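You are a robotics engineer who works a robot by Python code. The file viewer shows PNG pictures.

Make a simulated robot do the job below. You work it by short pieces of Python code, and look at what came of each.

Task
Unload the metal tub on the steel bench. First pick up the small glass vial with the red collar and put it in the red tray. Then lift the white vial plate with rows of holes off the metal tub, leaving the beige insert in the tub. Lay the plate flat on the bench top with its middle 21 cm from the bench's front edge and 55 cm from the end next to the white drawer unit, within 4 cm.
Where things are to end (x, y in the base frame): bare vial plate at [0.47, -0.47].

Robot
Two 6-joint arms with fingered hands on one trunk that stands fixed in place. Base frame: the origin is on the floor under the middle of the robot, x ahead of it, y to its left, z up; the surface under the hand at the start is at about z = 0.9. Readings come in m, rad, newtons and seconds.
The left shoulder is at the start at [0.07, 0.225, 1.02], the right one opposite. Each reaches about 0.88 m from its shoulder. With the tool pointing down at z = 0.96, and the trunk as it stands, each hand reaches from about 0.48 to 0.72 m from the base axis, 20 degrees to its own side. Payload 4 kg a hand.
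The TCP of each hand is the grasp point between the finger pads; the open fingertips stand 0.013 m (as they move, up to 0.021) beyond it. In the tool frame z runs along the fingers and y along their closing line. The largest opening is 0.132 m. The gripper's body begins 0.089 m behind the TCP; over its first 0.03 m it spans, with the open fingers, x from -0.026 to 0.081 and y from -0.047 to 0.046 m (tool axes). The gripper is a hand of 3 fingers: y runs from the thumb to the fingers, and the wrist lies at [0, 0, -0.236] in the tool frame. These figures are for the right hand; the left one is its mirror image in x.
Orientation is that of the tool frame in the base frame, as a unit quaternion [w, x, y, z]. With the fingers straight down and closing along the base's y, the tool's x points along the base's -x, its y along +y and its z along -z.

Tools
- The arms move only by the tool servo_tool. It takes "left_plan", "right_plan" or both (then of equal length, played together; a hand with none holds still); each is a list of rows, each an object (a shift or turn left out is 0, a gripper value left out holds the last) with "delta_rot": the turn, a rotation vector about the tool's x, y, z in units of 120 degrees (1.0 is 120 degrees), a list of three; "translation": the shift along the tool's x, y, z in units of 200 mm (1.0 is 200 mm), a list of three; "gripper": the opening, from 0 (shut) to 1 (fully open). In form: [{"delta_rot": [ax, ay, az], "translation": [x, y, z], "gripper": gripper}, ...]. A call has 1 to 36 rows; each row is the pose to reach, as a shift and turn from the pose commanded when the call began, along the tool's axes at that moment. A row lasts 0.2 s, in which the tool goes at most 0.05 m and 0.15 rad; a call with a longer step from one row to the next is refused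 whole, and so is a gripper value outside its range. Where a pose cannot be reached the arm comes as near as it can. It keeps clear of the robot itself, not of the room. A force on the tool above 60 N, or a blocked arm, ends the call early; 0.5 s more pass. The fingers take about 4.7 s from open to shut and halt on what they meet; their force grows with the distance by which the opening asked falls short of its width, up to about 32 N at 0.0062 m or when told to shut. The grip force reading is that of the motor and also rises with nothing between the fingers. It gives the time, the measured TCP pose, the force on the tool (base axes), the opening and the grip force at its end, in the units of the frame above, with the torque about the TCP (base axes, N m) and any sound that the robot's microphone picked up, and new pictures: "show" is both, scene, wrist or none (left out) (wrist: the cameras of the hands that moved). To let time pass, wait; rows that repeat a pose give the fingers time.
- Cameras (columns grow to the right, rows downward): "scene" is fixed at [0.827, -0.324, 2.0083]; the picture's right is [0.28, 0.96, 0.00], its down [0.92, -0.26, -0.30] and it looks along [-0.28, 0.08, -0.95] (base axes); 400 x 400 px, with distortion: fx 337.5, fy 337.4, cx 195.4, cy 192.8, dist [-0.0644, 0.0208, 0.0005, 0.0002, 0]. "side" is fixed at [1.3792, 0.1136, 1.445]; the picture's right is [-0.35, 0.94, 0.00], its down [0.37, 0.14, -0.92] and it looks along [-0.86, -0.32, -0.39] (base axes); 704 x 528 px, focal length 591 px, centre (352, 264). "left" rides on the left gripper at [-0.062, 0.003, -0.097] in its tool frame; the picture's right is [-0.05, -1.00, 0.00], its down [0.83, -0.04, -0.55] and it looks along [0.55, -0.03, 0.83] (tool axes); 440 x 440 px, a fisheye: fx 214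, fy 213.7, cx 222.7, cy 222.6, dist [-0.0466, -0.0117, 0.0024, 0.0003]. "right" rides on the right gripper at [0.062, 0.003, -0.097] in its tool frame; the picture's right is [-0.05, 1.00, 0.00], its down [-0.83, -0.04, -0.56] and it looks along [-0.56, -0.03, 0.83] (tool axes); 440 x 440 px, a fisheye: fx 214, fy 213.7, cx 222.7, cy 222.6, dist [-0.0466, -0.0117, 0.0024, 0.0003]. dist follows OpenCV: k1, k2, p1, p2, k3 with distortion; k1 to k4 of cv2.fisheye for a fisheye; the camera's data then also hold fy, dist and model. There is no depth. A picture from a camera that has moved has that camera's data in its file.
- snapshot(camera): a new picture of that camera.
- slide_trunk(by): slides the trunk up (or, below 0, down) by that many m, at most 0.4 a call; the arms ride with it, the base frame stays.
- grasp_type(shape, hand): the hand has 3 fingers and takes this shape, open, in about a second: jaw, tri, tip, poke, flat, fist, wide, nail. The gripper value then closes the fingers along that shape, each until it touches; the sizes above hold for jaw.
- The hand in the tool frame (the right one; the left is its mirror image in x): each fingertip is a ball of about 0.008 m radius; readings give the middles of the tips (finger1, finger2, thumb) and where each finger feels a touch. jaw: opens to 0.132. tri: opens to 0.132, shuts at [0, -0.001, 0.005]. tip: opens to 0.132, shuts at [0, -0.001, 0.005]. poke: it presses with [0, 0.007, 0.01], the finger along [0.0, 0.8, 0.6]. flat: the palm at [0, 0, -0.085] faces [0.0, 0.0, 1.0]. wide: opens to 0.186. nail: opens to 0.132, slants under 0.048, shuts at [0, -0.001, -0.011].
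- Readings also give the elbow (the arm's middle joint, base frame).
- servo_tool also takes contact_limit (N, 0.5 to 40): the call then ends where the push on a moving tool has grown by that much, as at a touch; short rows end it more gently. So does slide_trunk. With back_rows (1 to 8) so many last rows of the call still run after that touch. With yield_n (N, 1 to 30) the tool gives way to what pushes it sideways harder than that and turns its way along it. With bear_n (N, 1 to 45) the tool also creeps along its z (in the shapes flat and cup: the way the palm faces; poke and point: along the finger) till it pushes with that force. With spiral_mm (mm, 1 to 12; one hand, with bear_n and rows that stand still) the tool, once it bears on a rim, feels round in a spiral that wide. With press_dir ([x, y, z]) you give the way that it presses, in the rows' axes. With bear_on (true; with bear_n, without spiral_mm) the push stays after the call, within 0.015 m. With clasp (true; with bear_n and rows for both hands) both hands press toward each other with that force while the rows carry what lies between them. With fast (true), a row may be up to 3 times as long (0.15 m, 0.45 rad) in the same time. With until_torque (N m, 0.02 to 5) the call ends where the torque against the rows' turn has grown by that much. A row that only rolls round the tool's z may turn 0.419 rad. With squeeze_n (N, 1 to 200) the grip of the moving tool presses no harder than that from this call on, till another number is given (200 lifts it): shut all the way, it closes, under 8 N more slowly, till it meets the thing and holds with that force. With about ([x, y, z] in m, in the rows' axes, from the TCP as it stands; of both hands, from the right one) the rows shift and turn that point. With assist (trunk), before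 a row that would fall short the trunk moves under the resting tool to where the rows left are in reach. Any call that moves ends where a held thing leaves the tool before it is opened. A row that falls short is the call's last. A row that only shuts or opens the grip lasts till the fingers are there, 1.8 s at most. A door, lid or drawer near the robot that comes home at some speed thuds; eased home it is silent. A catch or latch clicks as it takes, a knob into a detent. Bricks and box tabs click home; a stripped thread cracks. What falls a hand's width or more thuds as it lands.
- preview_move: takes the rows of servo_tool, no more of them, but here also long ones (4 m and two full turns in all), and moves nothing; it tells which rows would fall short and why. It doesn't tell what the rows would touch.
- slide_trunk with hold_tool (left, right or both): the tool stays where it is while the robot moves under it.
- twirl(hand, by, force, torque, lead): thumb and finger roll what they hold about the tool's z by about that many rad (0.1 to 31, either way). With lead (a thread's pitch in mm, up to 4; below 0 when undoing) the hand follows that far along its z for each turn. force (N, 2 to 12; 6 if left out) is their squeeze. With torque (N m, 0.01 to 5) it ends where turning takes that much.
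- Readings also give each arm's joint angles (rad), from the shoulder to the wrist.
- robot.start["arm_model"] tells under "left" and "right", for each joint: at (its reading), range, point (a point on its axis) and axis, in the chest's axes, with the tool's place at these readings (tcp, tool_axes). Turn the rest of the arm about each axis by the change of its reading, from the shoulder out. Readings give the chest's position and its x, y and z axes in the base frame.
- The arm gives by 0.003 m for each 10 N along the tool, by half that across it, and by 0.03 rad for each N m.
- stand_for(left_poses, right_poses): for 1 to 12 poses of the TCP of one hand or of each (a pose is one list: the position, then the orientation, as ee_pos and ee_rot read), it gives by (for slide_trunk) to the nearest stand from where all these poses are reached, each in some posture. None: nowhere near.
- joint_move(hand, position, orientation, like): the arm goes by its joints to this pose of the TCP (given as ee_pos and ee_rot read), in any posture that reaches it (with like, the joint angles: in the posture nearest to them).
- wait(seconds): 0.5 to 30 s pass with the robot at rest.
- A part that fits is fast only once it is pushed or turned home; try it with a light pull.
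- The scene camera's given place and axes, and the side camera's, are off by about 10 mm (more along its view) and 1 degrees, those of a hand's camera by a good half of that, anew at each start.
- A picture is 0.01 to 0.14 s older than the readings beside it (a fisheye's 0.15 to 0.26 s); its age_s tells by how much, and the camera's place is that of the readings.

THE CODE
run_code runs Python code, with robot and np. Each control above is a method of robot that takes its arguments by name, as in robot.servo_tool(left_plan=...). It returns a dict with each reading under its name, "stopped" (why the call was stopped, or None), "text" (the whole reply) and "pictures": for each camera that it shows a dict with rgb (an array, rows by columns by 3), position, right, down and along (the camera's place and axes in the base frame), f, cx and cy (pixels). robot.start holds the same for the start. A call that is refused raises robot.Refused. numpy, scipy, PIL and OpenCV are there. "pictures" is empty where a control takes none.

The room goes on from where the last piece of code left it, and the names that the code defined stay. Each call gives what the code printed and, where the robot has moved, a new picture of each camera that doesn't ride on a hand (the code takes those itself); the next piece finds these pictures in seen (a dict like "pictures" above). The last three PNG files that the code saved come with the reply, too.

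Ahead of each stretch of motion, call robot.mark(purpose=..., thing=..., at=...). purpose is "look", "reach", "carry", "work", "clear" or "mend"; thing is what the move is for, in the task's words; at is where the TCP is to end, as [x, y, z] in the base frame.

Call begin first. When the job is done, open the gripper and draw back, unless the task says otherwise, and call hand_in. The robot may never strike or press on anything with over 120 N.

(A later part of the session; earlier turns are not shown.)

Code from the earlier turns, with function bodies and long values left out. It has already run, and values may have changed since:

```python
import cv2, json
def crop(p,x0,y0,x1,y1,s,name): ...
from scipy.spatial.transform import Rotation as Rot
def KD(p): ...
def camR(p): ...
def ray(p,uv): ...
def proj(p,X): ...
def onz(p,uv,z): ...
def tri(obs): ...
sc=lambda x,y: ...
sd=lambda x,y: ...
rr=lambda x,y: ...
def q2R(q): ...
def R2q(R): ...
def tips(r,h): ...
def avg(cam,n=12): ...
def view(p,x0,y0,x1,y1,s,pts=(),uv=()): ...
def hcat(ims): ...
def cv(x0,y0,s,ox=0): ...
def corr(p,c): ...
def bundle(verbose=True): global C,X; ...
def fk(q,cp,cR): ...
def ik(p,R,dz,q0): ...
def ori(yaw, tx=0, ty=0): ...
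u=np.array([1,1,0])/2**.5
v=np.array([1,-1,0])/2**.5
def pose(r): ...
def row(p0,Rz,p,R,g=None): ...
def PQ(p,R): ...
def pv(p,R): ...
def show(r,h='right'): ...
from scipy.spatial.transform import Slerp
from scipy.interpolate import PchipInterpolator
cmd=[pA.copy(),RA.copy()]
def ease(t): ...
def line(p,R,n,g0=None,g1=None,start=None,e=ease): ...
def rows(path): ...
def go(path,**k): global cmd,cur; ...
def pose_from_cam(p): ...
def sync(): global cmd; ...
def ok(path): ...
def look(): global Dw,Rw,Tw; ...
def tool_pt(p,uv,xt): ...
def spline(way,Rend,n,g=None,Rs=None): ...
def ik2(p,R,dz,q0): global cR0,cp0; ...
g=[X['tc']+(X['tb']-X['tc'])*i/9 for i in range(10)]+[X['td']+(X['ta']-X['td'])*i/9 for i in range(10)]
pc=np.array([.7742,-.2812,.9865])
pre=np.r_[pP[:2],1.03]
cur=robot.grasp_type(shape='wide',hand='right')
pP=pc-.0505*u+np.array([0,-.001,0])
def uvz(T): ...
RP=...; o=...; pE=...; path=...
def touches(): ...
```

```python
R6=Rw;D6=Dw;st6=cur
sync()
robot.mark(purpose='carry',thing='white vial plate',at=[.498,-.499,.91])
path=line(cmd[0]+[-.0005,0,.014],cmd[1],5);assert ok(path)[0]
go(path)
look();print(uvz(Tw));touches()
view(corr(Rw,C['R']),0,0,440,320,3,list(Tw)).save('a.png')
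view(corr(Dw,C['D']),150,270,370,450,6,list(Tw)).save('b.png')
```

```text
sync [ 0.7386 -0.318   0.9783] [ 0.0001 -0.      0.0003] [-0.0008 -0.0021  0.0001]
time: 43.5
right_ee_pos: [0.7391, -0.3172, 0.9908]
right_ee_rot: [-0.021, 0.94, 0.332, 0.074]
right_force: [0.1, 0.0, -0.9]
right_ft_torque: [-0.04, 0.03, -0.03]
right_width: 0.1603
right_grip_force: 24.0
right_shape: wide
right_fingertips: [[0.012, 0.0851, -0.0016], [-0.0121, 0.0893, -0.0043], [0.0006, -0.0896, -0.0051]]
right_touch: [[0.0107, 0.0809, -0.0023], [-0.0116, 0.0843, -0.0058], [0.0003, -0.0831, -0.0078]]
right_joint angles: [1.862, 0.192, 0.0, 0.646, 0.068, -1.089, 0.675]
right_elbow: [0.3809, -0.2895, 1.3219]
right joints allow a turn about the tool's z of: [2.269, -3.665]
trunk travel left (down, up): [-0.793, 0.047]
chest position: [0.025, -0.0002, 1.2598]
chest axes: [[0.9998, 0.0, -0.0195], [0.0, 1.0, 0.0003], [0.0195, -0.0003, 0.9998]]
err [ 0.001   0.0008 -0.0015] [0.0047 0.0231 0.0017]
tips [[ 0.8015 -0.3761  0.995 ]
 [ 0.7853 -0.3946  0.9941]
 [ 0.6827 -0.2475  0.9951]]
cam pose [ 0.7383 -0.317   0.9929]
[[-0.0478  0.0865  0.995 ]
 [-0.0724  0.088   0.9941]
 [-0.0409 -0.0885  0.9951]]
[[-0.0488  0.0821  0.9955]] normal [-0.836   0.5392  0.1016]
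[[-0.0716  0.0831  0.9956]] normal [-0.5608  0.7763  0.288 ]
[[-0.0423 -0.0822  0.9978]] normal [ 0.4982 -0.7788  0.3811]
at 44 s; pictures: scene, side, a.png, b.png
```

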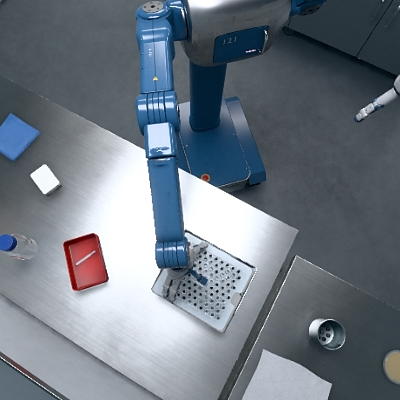

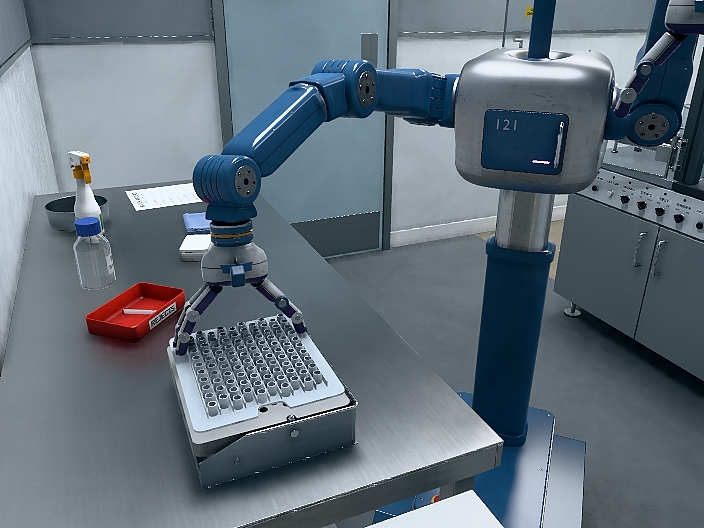

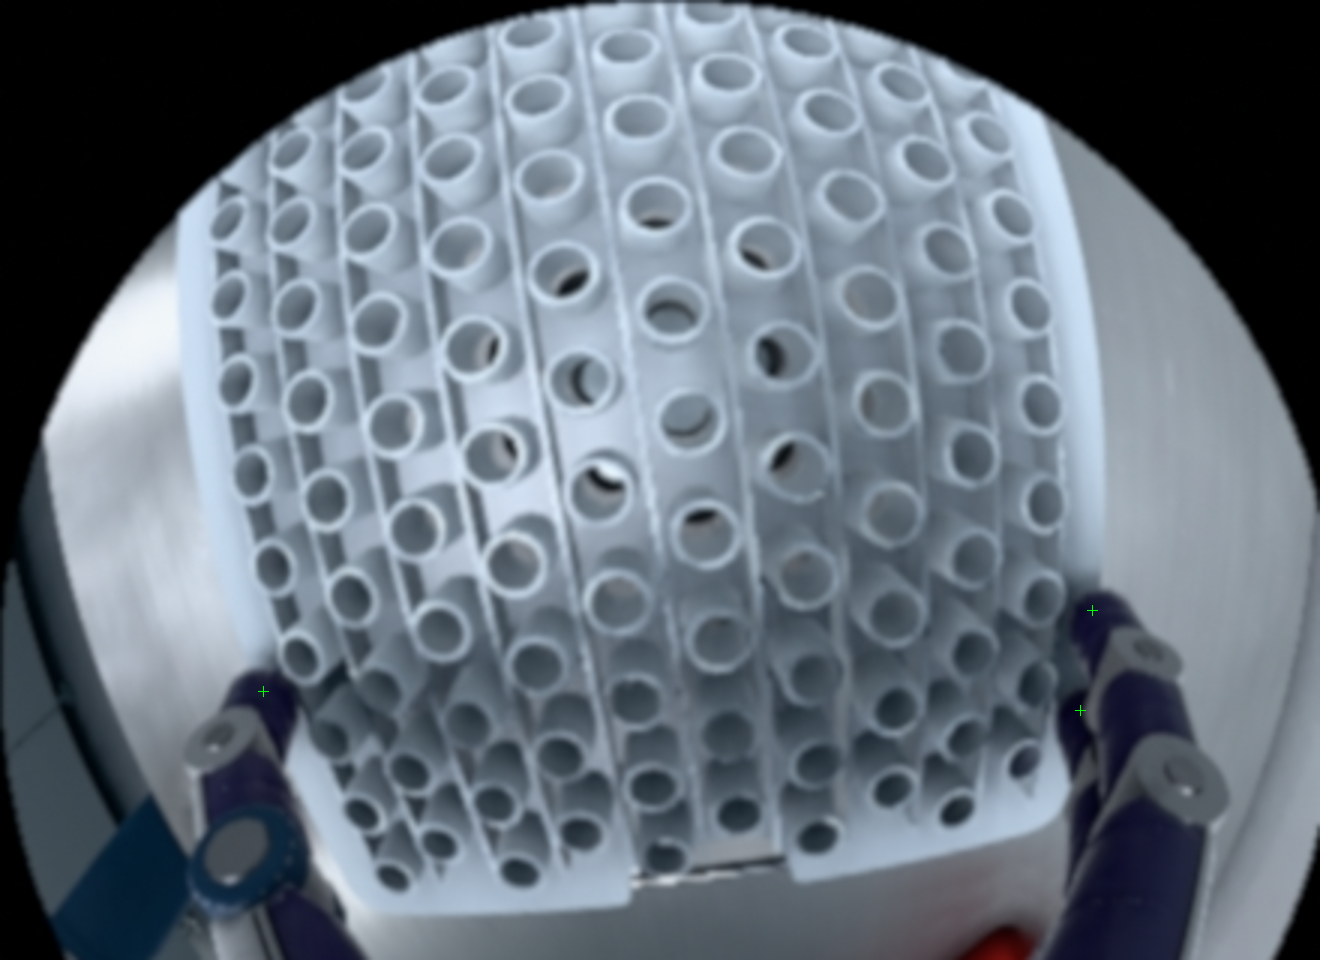

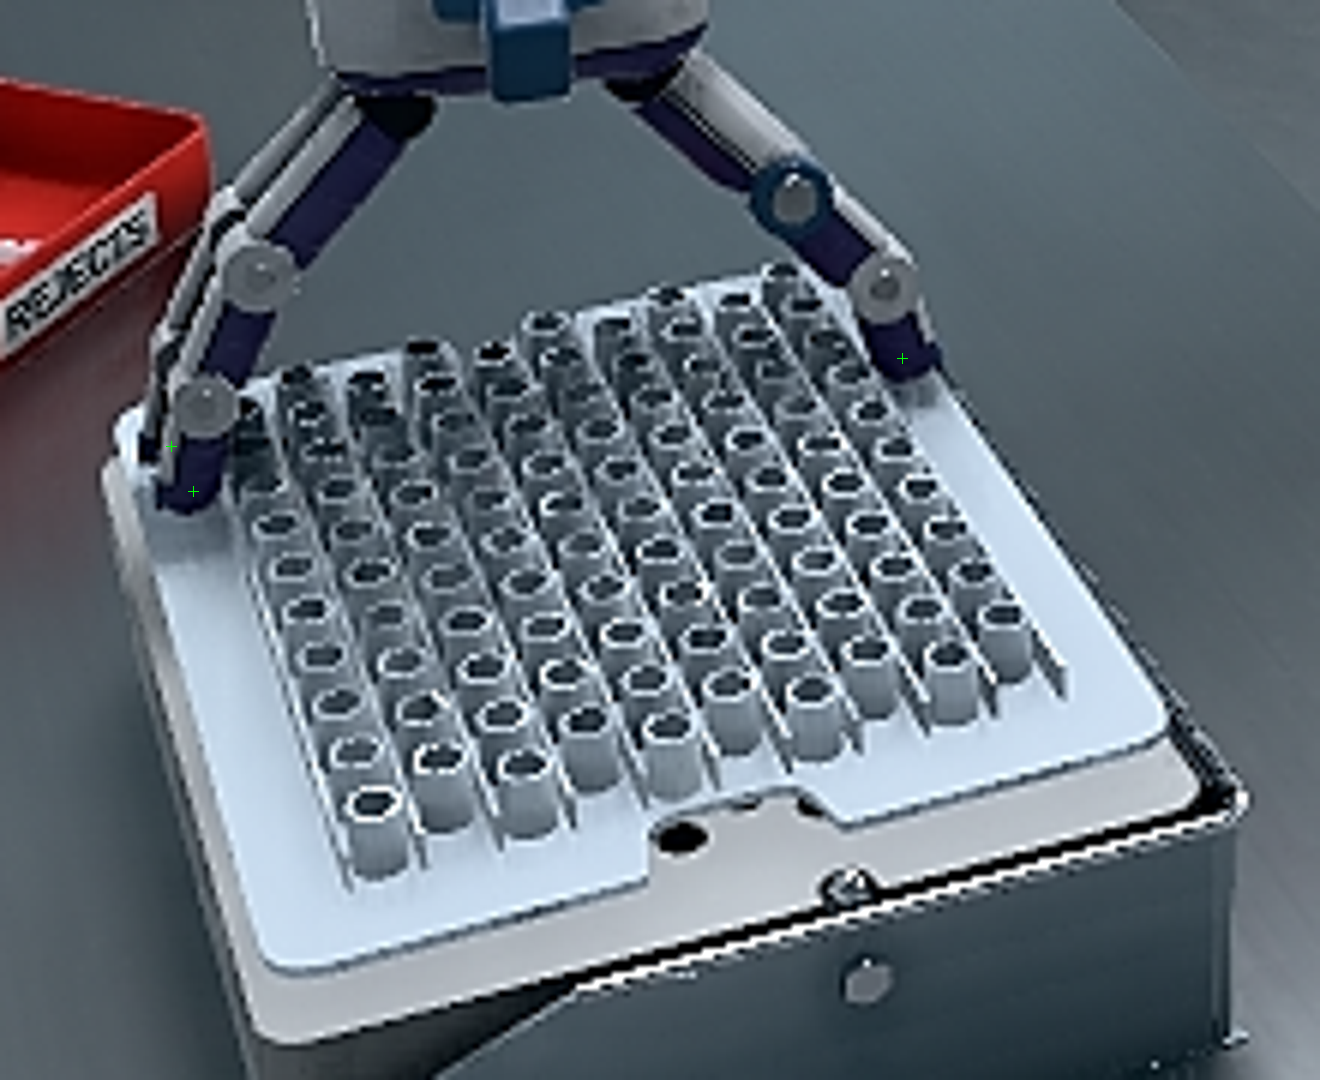

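```python
sync()
pa_,Ra_=pose(st6);pa_=np.array([.7394,-.3172,.9795])
off=np.r_[pc[:2]+[.0005,.0005],.970]-pa_   # TCP -> middle of the plate's underside
Rz=lambda a:Rot.from_euler('z',a,degrees=True).as_matrix()
c0=cmd[0]+off;cE=np.array([.463,-.464,.912])
W=np.array([c0,[.755,-.29,.997],[.62,-.36,1.0],[.50,-.43,.978],[.466,-.460,.945],cE]);d=np.r_[0,np.cumsum(np.linalg.norm(np.diff(W,axis=0),axis=1))];f=PchipInterpolator(d/d[-1],W)
sl=Slerp([0,1],Rot.from_matrix([cmd[1],Ra_]));n=30;path=[]
G=np.array([a*u+b*v for a in np.linspace(-.116,.116,25) for b in np.linspace(-.101,.101,21)])
tray=np.array([X[k][:2] for k in ['r1','r2','r3','r4']],np.float32)
for i in range(1,n+1):
    s=ease(i/n);k=ease(np.clip((s-.03)/.85,0,1));c=f(s);Q=Rz(90*k)
    path.append((c-Q@off,Q@sl(k).as_matrix(),None));Pp=c+G@Q.T
    dt=np.linalg.norm(np.maximum(np.c_[abs((Pp-pc)@u)-.132,abs((Pp-pc)@v)-.118,Pp[:,2]-.974],0),axis=1).min()
    dr=np.hypot(max(0,min(-cv2.pointPolygonTest(tray,(float(a),float(b)),True) for a,b,_ in Pp)-.002),max(0,c[2]-.937))
    if i%2==0: print(i,c,round(90*k),round(dt,3),round(dr,3),ik(path[-1][0],path[-1][1],.24,[2,.5,0,1,0,-1,0]))
print(ok(path+[(path[-1][0]-[0,0,.016],path[-1][1],None)]))
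view(corr(seen['scene'],C['S']),40,130,270,345,5,[X[k] for k in ['r1','r2','r3','r4']]+[np.r_[cE[:2],.9]+a*u+b*v for a in (-.1,0,.1) for b in (-.115,0,.115)]).save('a.png')
```

```text
sync [ 0.7382 -0.3181  0.9925] [ 0.0001 -0.0001  0.0001] [0.0002 0.0007 0.0003]
2 [ 0.7698 -0.2832  0.9866] 0 0.013 0.15 (array([ 1.94,  0.2 ,  0.  ,  0.8 ,  0.05, -0.99,  0.67]), 0.0)
4 [ 0.7589 -0.2882  0.9959] 0 0.022 0.145 (array([ 2.01,  0.22,  0.  ,  0.89,  0.03, -0.96,  0.67]), 0.0)
6 [ 0.7406 -0.2969  0.9978] 2 0.024 0.134 (array([ 2.07,  0.25,  0.  ,  1.01,  0.  , -0.91,  0.62]), 0.0)
8 [ 0.7155 -0.3095  0.9988] 7 0.025 0.121 (array([ 2.13,  0.31,  0.  ,  1.11, -0.03, -0.88,  0.51]), 0.0)
10 [ 0.6846 -0.3254  0.9995] 16 0.026 0.109 (array([ 2.19,  0.38,  0.  ,  1.19, -0.07, -0.87,  0.33]), 0.0)
12 [ 0.65   -0.3437  0.9999] 29 0.026 0.103 (array([ 2.22,  0.46,  0.  ,  1.23, -0.13, -0.9 ,  0.08]), 0.0)
14 [ 0.6145 -0.363   0.9999] 44 0.026 0.103 (array([ 2.24,  0.52,  0.  ,  1.24, -0.18, -0.96, -0.2 ]), 0.0)
16 [ 0.5779 -0.3828  0.9971] 60 0.023 0.082 (array([ 2.26,  0.57,  0.  ,  1.26, -0.24, -1.  , -0.47]), 0.0)
18 [ 0.5424 -0.4026  0.9907] 74 0.017 0.062 (array([ 2.29,  0.63,  0.  ,  1.3 , -0.33, -1.01, -0.68]), 0.0)
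20 [ 0.5116 -0.4217  0.9822] 84 0.048 0.048 (array([ 2.32,  0.69,  0.  ,  1.35, -0.43, -1.01, -0.83]), 0.0)
22 [ 0.4865 -0.4409  0.9707] 89 0.083 0.036 (array([ 2.35,  0.77,  0.  ,  1.4 , -0.52, -1.  , -0.9 ]), 0.0)
24 [ 0.4684 -0.4574  0.9517] 90 0.108 0.02 (array([ 2.34,  0.83,  0.  ,  1.42, -0.59, -0.98, -0.91]), 0.0)
26 [ 0.4642 -0.4623  0.9332] 90 0.114 0.013 (array([ 2.3 ,  0.84,  0.  ,  1.41, -0.59, -0.94, -0.94]), 0.0)
28 [ 0.4631 -0.4639  0.9178] 90 0.116 0.013 (array([ 2.25,  0.84,  0.  ,  1.39, -0.56, -0.91, -0.96]), 0.0)
30 [ 0.463 -0.464  0.912] 90 0.116 0.013 (array([ 2.23,  0.83,  0.  ,  1.39, -0.55, -0.9 , -0.97]), 0.0)
(True, 'every row is in reach')
at 44 s; pictures: scene, side, a.png
```

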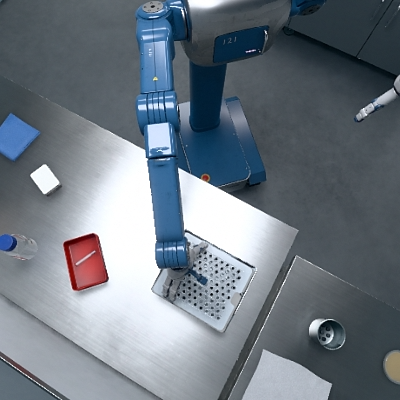

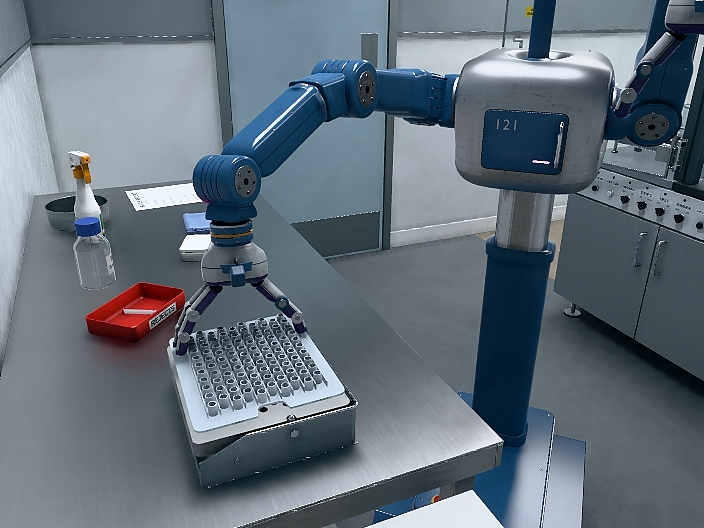

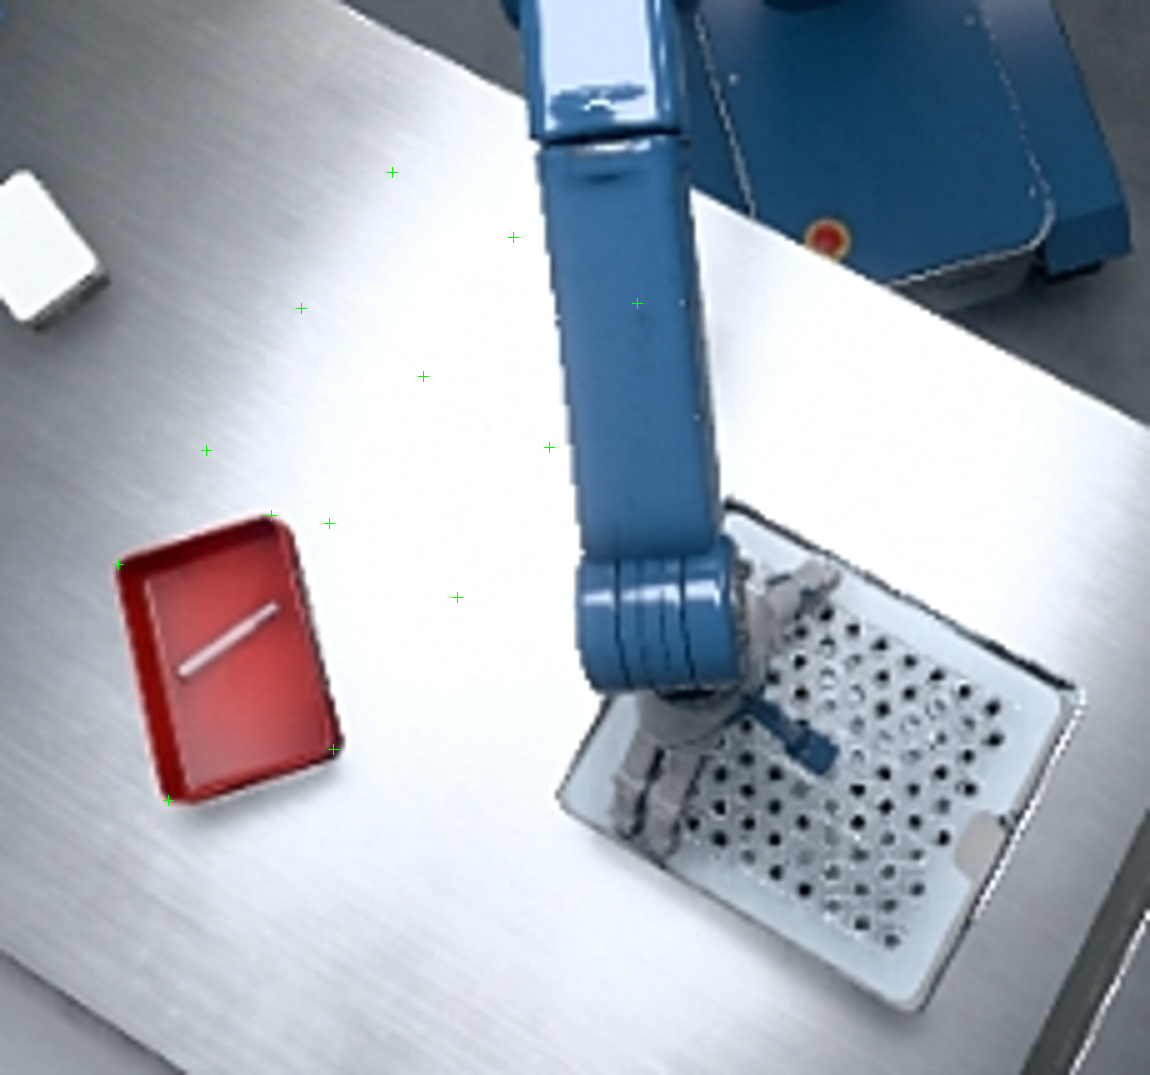

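```python
cE=np.array([.4615,-.4625,.912])
W=np.array([c0,[.755,-.29,.998],[.62,-.36,1.003],[.50,-.428,.982],[.464,-.458,.945],cE]);d=np.r_[0,np.cumsum(np.linalg.norm(np.diff(W,axis=0),axis=1))];f=PchipInterpolator(d/d[-1],W)
path=[]
for i in range(1,n+1):
    s=ease(i/n);k=ease(np.clip((s-.03)/.85,0,1));Q=Rz(90*k);path.append((f(s)-Q@off,Q@sl(k).as_matrix(),None))
assert ok(path)[0]
robot.mark(purpose='carry',thing='white vial plate',at=(path[-1][0]-[0,0,.012]).tolist())
go(path)
look();touches();Sw=avg('scene',6)
view(corr(Rw,C['R']),0,0,440,400,3,list(Tw)).save('a.png')
view(corr(Dw,C['D']),130,200,350,360,6,list(Tw)).save('b.png')
```

```text
time: 50.3
right_ee_pos: [0.4974, -0.497, 0.9212]
right_ee_rot: [-0.069, 0.431, 0.899, 0.038]
right_force: [0.8, 0.6, -1.0]
right_ft_torque: [-0.04, -0.02, 0.0]
right_width: 0.162
right_grip_force: 23.9
right_shape: wide
right_fingertips: [[0.0124, 0.0841, -0.0008], [-0.0124, 0.0879, -0.0045], [0.0005, -0.0913, -0.0075]]
right_touch: [[0.0112, 0.0786, -0.0011], [-0.0122, 0.0831, -0.0047], [-0.0001, -0.0845, -0.0092]]
right_joint angles: [2.229, 0.824, 0.0, 1.381, -0.536, -0.899, -0.969]
right_elbow: [0.2633, -0.4613, 1.3692]
right joints allow a turn about the tool's z of: [4.014, -1.92]
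trunk travel left (down, up): [-0.793, 0.047]
chest position: [0.0247, 0.0, 1.2598]
chest axes: [[0.9998, 0.0, -0.0192], [0.0, 1.0, 0.0001], [0.0192, -0.0001, 0.9998]]
err [-0.0006  0.0008 -0.0003] [ 0.0005  0.0025 -0.0041]
tips [[ 0.5554 -0.4349  0.9247]
 [ 0.5741 -0.4521  0.9245]
 [ 0.4266 -0.5547  0.9279]]
cam pose [ 0.4961 -0.4965  0.9226]
[[-0.269  -0.0454  0.9247]] normal [-0.6244 -0.781   0.0106]
[[-0.2671 -0.0214  0.9247]] normal [-0.8007 -0.5979  0.0388]
[[-0.4326 -0.0508  0.9295]] normal [0.8289 0.5082 0.2338]
at 50 s; pictures: scene, side, a.png, b.png
```

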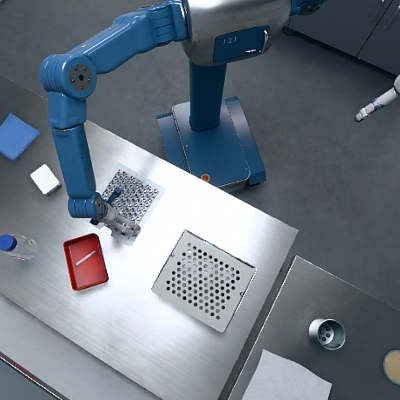

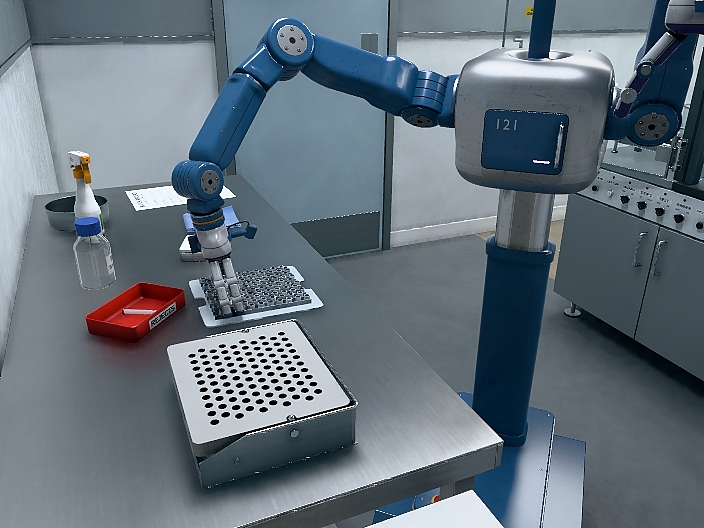

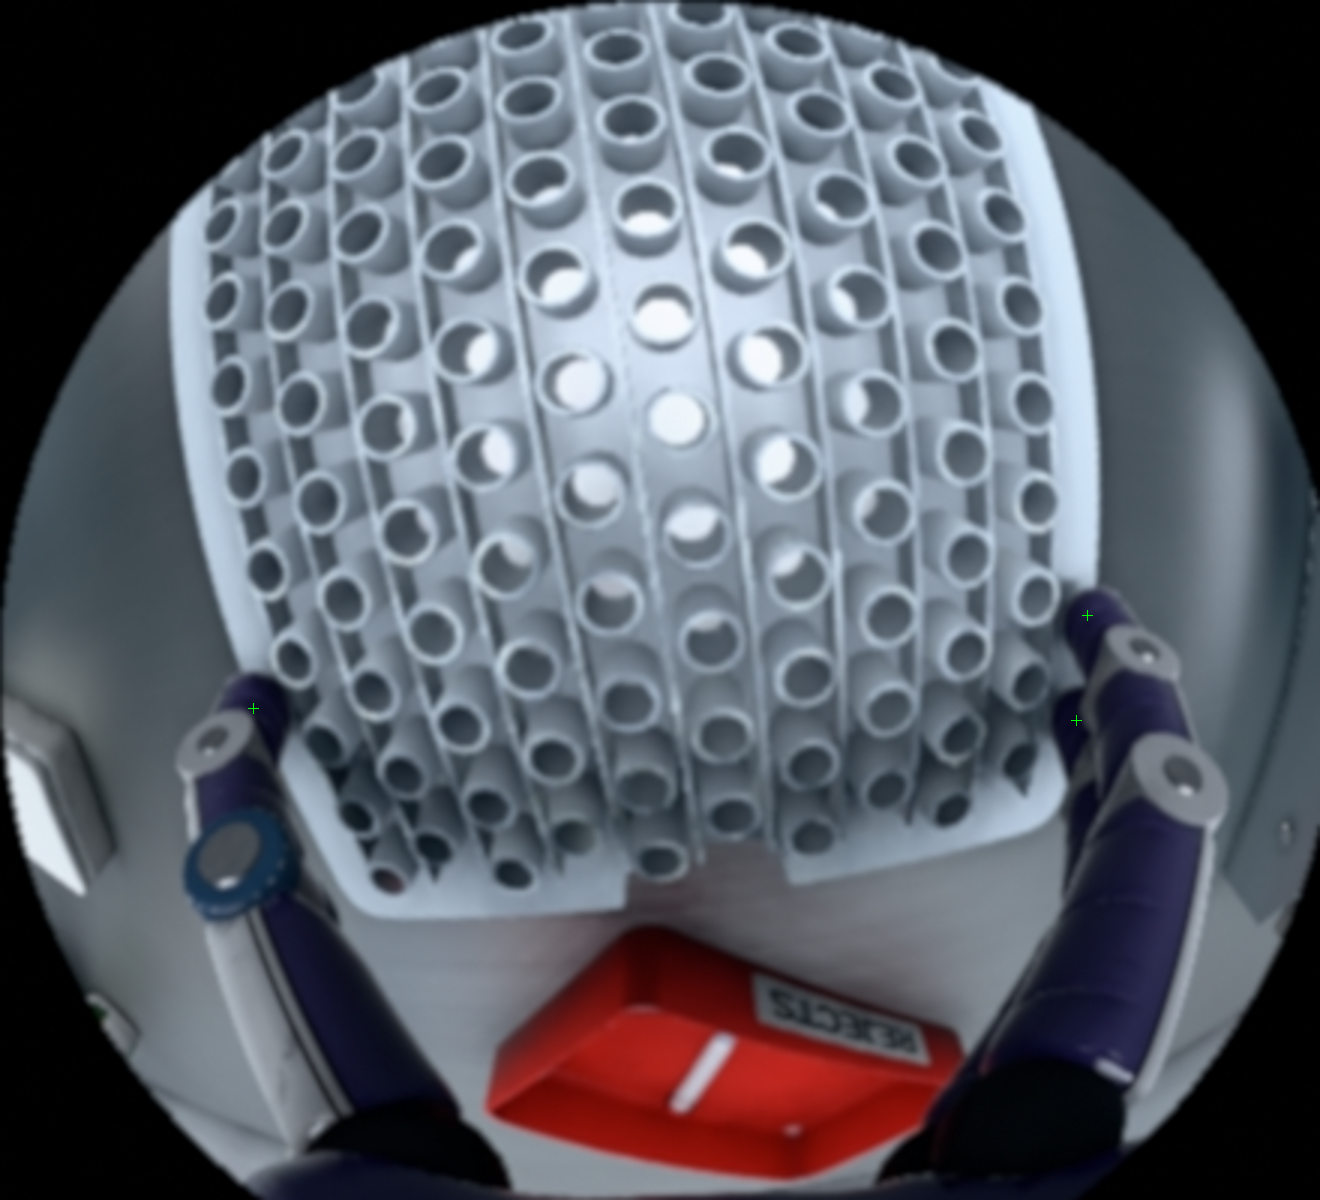

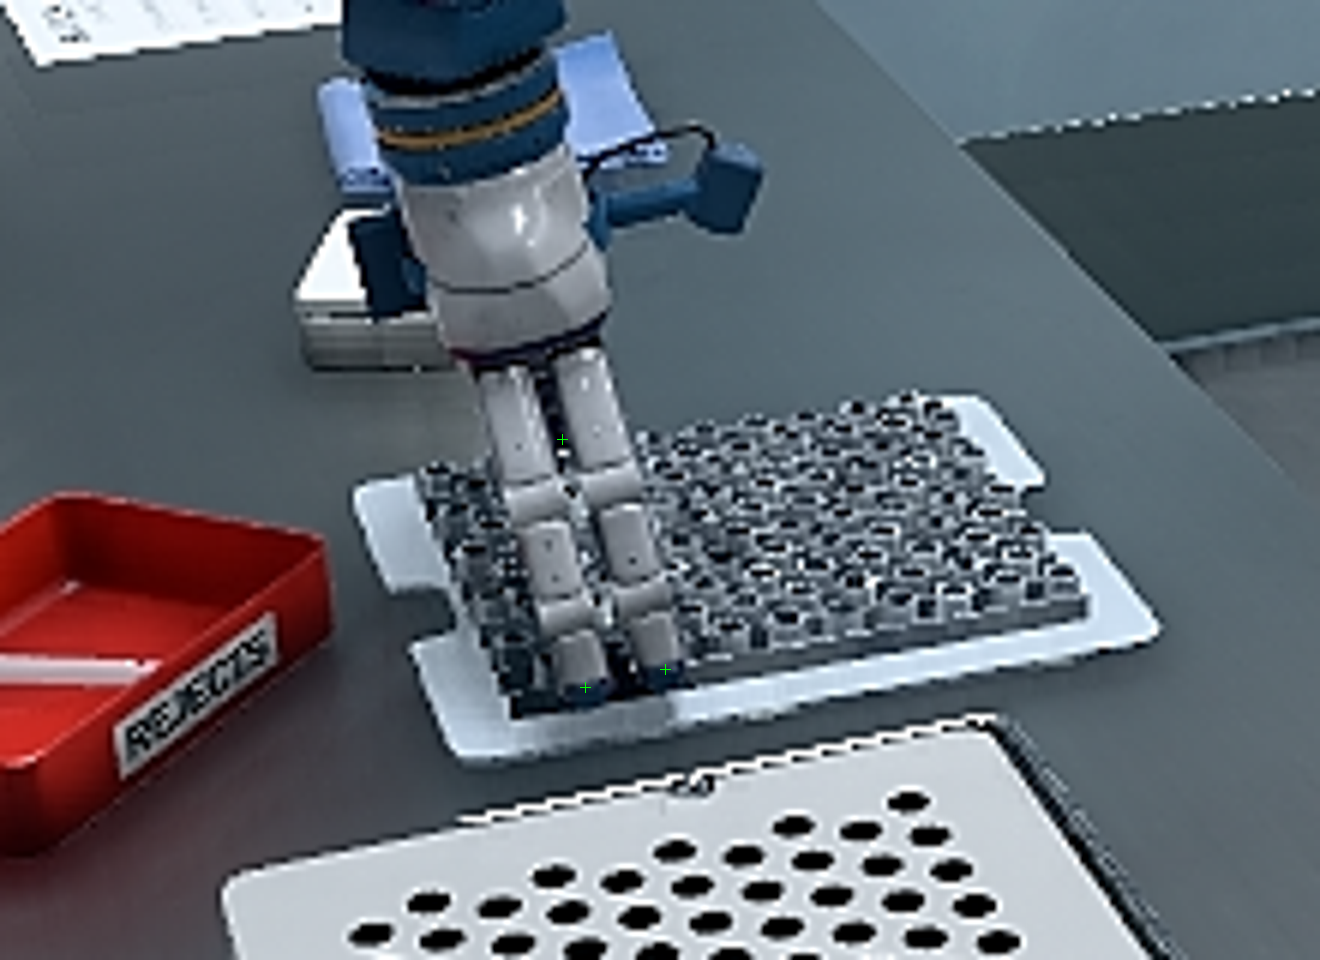

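```python
pe=cmd[0]+[.002,-.002,-.0145]
robot.mark(purpose='carry',thing='white vial plate',at=(pe+[0,0,.002]).tolist())
path=line(pe,cmd[1],9,e=lambda t:1-(1-t)**1.3);assert ok(path)[0]
go(path,contact_limit=3)
look();touches()
view(corr(Dw,C['D']),130,200,350,360,6,list(Tw)).save('b.png')
```

```text
time: 52.1
right_ee_pos: [0.4995, -0.4983, 0.9134]
right_ee_rot: [-0.069, 0.43, 0.899, 0.04]
right_force: [-0.4, 0.1, 0.4]
right_ft_torque: [0.04, -0.08, -0.03]
right_width: 0.1621
right_grip_force: 24.1
right_shape: wide
right_fingertips: [[0.0124, 0.0851, -0.0007], [-0.0124, 0.0879, -0.0045], [0.0005, -0.0911, -0.0061]]
right_touch: [[0.0111, 0.0798, -0.0017], [-0.0121, 0.082, -0.0052], [0.0, -0.0842, -0.0082]]
right_joint angles: [2.196, 0.815, 0.0, 1.36, -0.501, -0.887, -0.997]
right_elbow: [0.2659, -0.46, 1.3649]
right joints allow a turn about the tool's z of: [4.014, -1.92]
trunk travel left (down, up): [-0.793, 0.047]
chest position: [0.0245, 0.0003, 1.2597]
chest axes: [[0.9998, 0.0, -0.019], [0.0, 1.0, -0.0001], [0.019, 0.0001, 0.9998]]
stopped in row 6 (right hand): the force on the tool changed by as much as was asked; the commanded pose now lies on the row's line, as far along as the tool got
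err [-0.0005  0.0015  0.0064] [ 0.0042  0.0007 -0.0026]
tips [[ 0.5582 -0.4355  0.9171]
 [ 0.5761 -0.4533  0.917 ]
 [ 0.4288 -0.5558  0.9184]]
cam pose [ 0.4979 -0.4981  0.9141]
[[-0.2673 -0.0428  0.9178]] normal [-0.5827 -0.8024  0.1288]
[[-0.2677 -0.0192  0.9176]] normal [-0.7934 -0.5984  0.1117]
[[-0.4317 -0.0485  0.9204]] normal [0.8125 0.5069 0.2878]
at 52 s; pictures: scene, side, b.png
```

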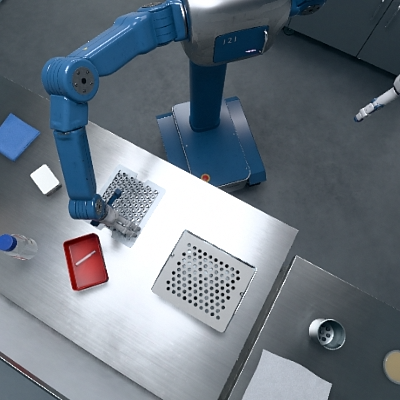

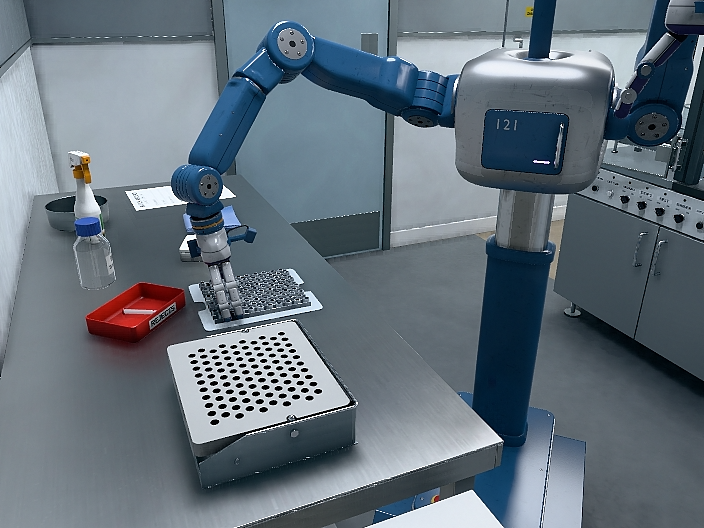

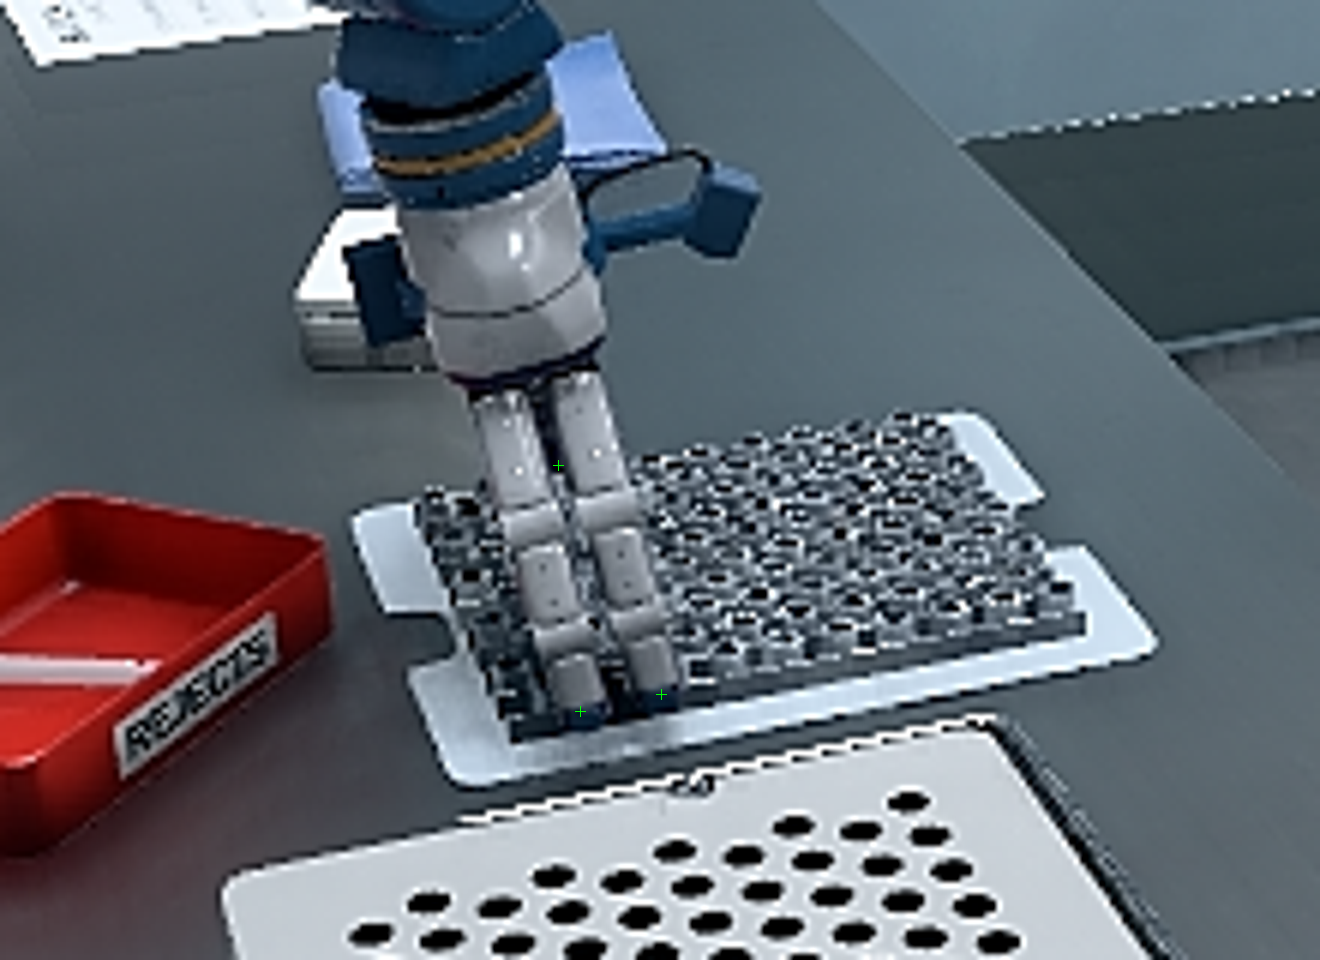

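```python
sync()
edge=np.r_[(cmd[0]-.165*v)[:2],.9];path=[]
for a in np.linspace(0,.023,6)[1:]:
    Q=Rot.from_rotvec(u*a).as_matrix();path.append((edge+Q@(cmd[0]-edge),Q@cmd[1],None))
print(path[-1][0]);assert path[-1][0][2]<cmd[0][2] and ok(path)[0]
robot.mark(purpose='carry',thing='white vial plate',at=path[-1][0].tolist())
go(path,contact_limit=3)
sync()
pU=cmd[0]+[0,0,.16]
robot.mark(purpose='clear',thing='white vial plate',at=pU.tolist())
path=[(cmd[0],cmd[1],1.0)]+line(pU,cmd[1],9,1,1);assert ok(path)[0]
go(path)
look();Sw=avg('scene',8)
view(corr(Rw,C['R']),0,0,440,400,3).save('a.png')
view(corr(Dw,C['D']),70,220,370,490,4).save('b.png')
view(Sw,55,150,185,300,7).save('c.png')
```

```text
sync [ 0.4991 -0.4987  0.9135] [-0.0004 -0.0004  0.0001] [-0.0047 -0.0002  0.0021]
[ 0.4993 -0.4989  0.9097]
time: 53.3
right_ee_pos: [0.4992, -0.4981, 0.9132]
right_ee_rot: [-0.073, 0.43, 0.899, 0.044]
right_force: [0.0, -0.5, 0.0]
right_ft_torque: [0.02, -0.09, 0.04]
right_width: 0.1612
right_grip_force: 24.3
right_shape: wide
right_fingertips: [[0.0124, 0.0851, -0.0007], [-0.0124, 0.0879, -0.0045], [0.0005, -0.0911, -0.0061]]
right_touch: [[0.0113, 0.0796, -0.0021], [-0.0118, 0.0825, -0.0048], [-0.0002, -0.0843, -0.0087]]
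right_joint angles: [2.189, 0.813, 0.0, 1.349, -0.483, -0.897, -1.011]
right_elbow: [0.2654, -0.4607, 1.3621]
right joints allow a turn about the tool's z of: [4.014, -1.92]
trunk travel left (down, up): [-0.793, 0.047]
chest position: [0.0246, 0.0001, 1.2597]
chest axes: [[0.9998, 0.0, -0.0191], [0.0, 1.0, 0.0], [0.0191, 0.0, 0.9998]]
stopped in row 4 (right hand): the force on the tool changed by as much as was asked; the commanded pose now lies on the row's line, as far along as the tool got
err [-0.0001  0.0008  0.0035] [-0.001  -0.0123 -0.0024]
tips [[ 0.5579 -0.4354  0.9174]
 [ 0.5758 -0.4532  0.917 ]
 [ 0.4285 -0.5557  0.9178]]
sync [ 0.4991 -0.4987  0.9132] [-0.0001 -0.0006 -0.    ] [-0.0051  0.0054  0.0026]
time: 56.4
right_ee_pos: [0.499, -0.4987, 1.0734]
right_ee_rot: [-0.077, 0.429, 0.899, 0.039]
right_force: [0.7, 0.7, -0.5]
right_ft_torque: [0.05, -0.03, -0.02]
right_width: 0.1856
right_grip_force: 0.1
right_shape: wide
right_fingertips: [[0.0117, 0.1033, -0.0126], [-0.0121, 0.1021, -0.0115], [0.001, -0.102, -0.0165]]
right_joint angles: [2.594, 0.846, 0.0, 1.389, -0.646, -1.255, -0.876]
right_elbow: [0.2051, -0.4689, 1.4278]
right joints allow a turn about the tool's z of: [3.84, -1.92]
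trunk travel left (down, up): [-0.793, 0.047]
chest position: [0.0247, 0.0001, 1.2598]
chest axes: [[0.9998, 0.0, -0.0192], [0.0, 1.0, 0.0], [0.0192, 0.0, 0.9998]]
err [-0.0001 -0.      0.0002] [-0.0003  0.006   0.0003]
tips [[ 0.5734 -0.4265  1.0882]
 [ 0.5871 -0.4453  1.0831]
 [ 0.4208 -0.5643  1.0894]]
cam pose [ 0.4982 -0.4992  1.0736]
at 56 s; pictures: scene, side, a.png, b.png, c.png
```

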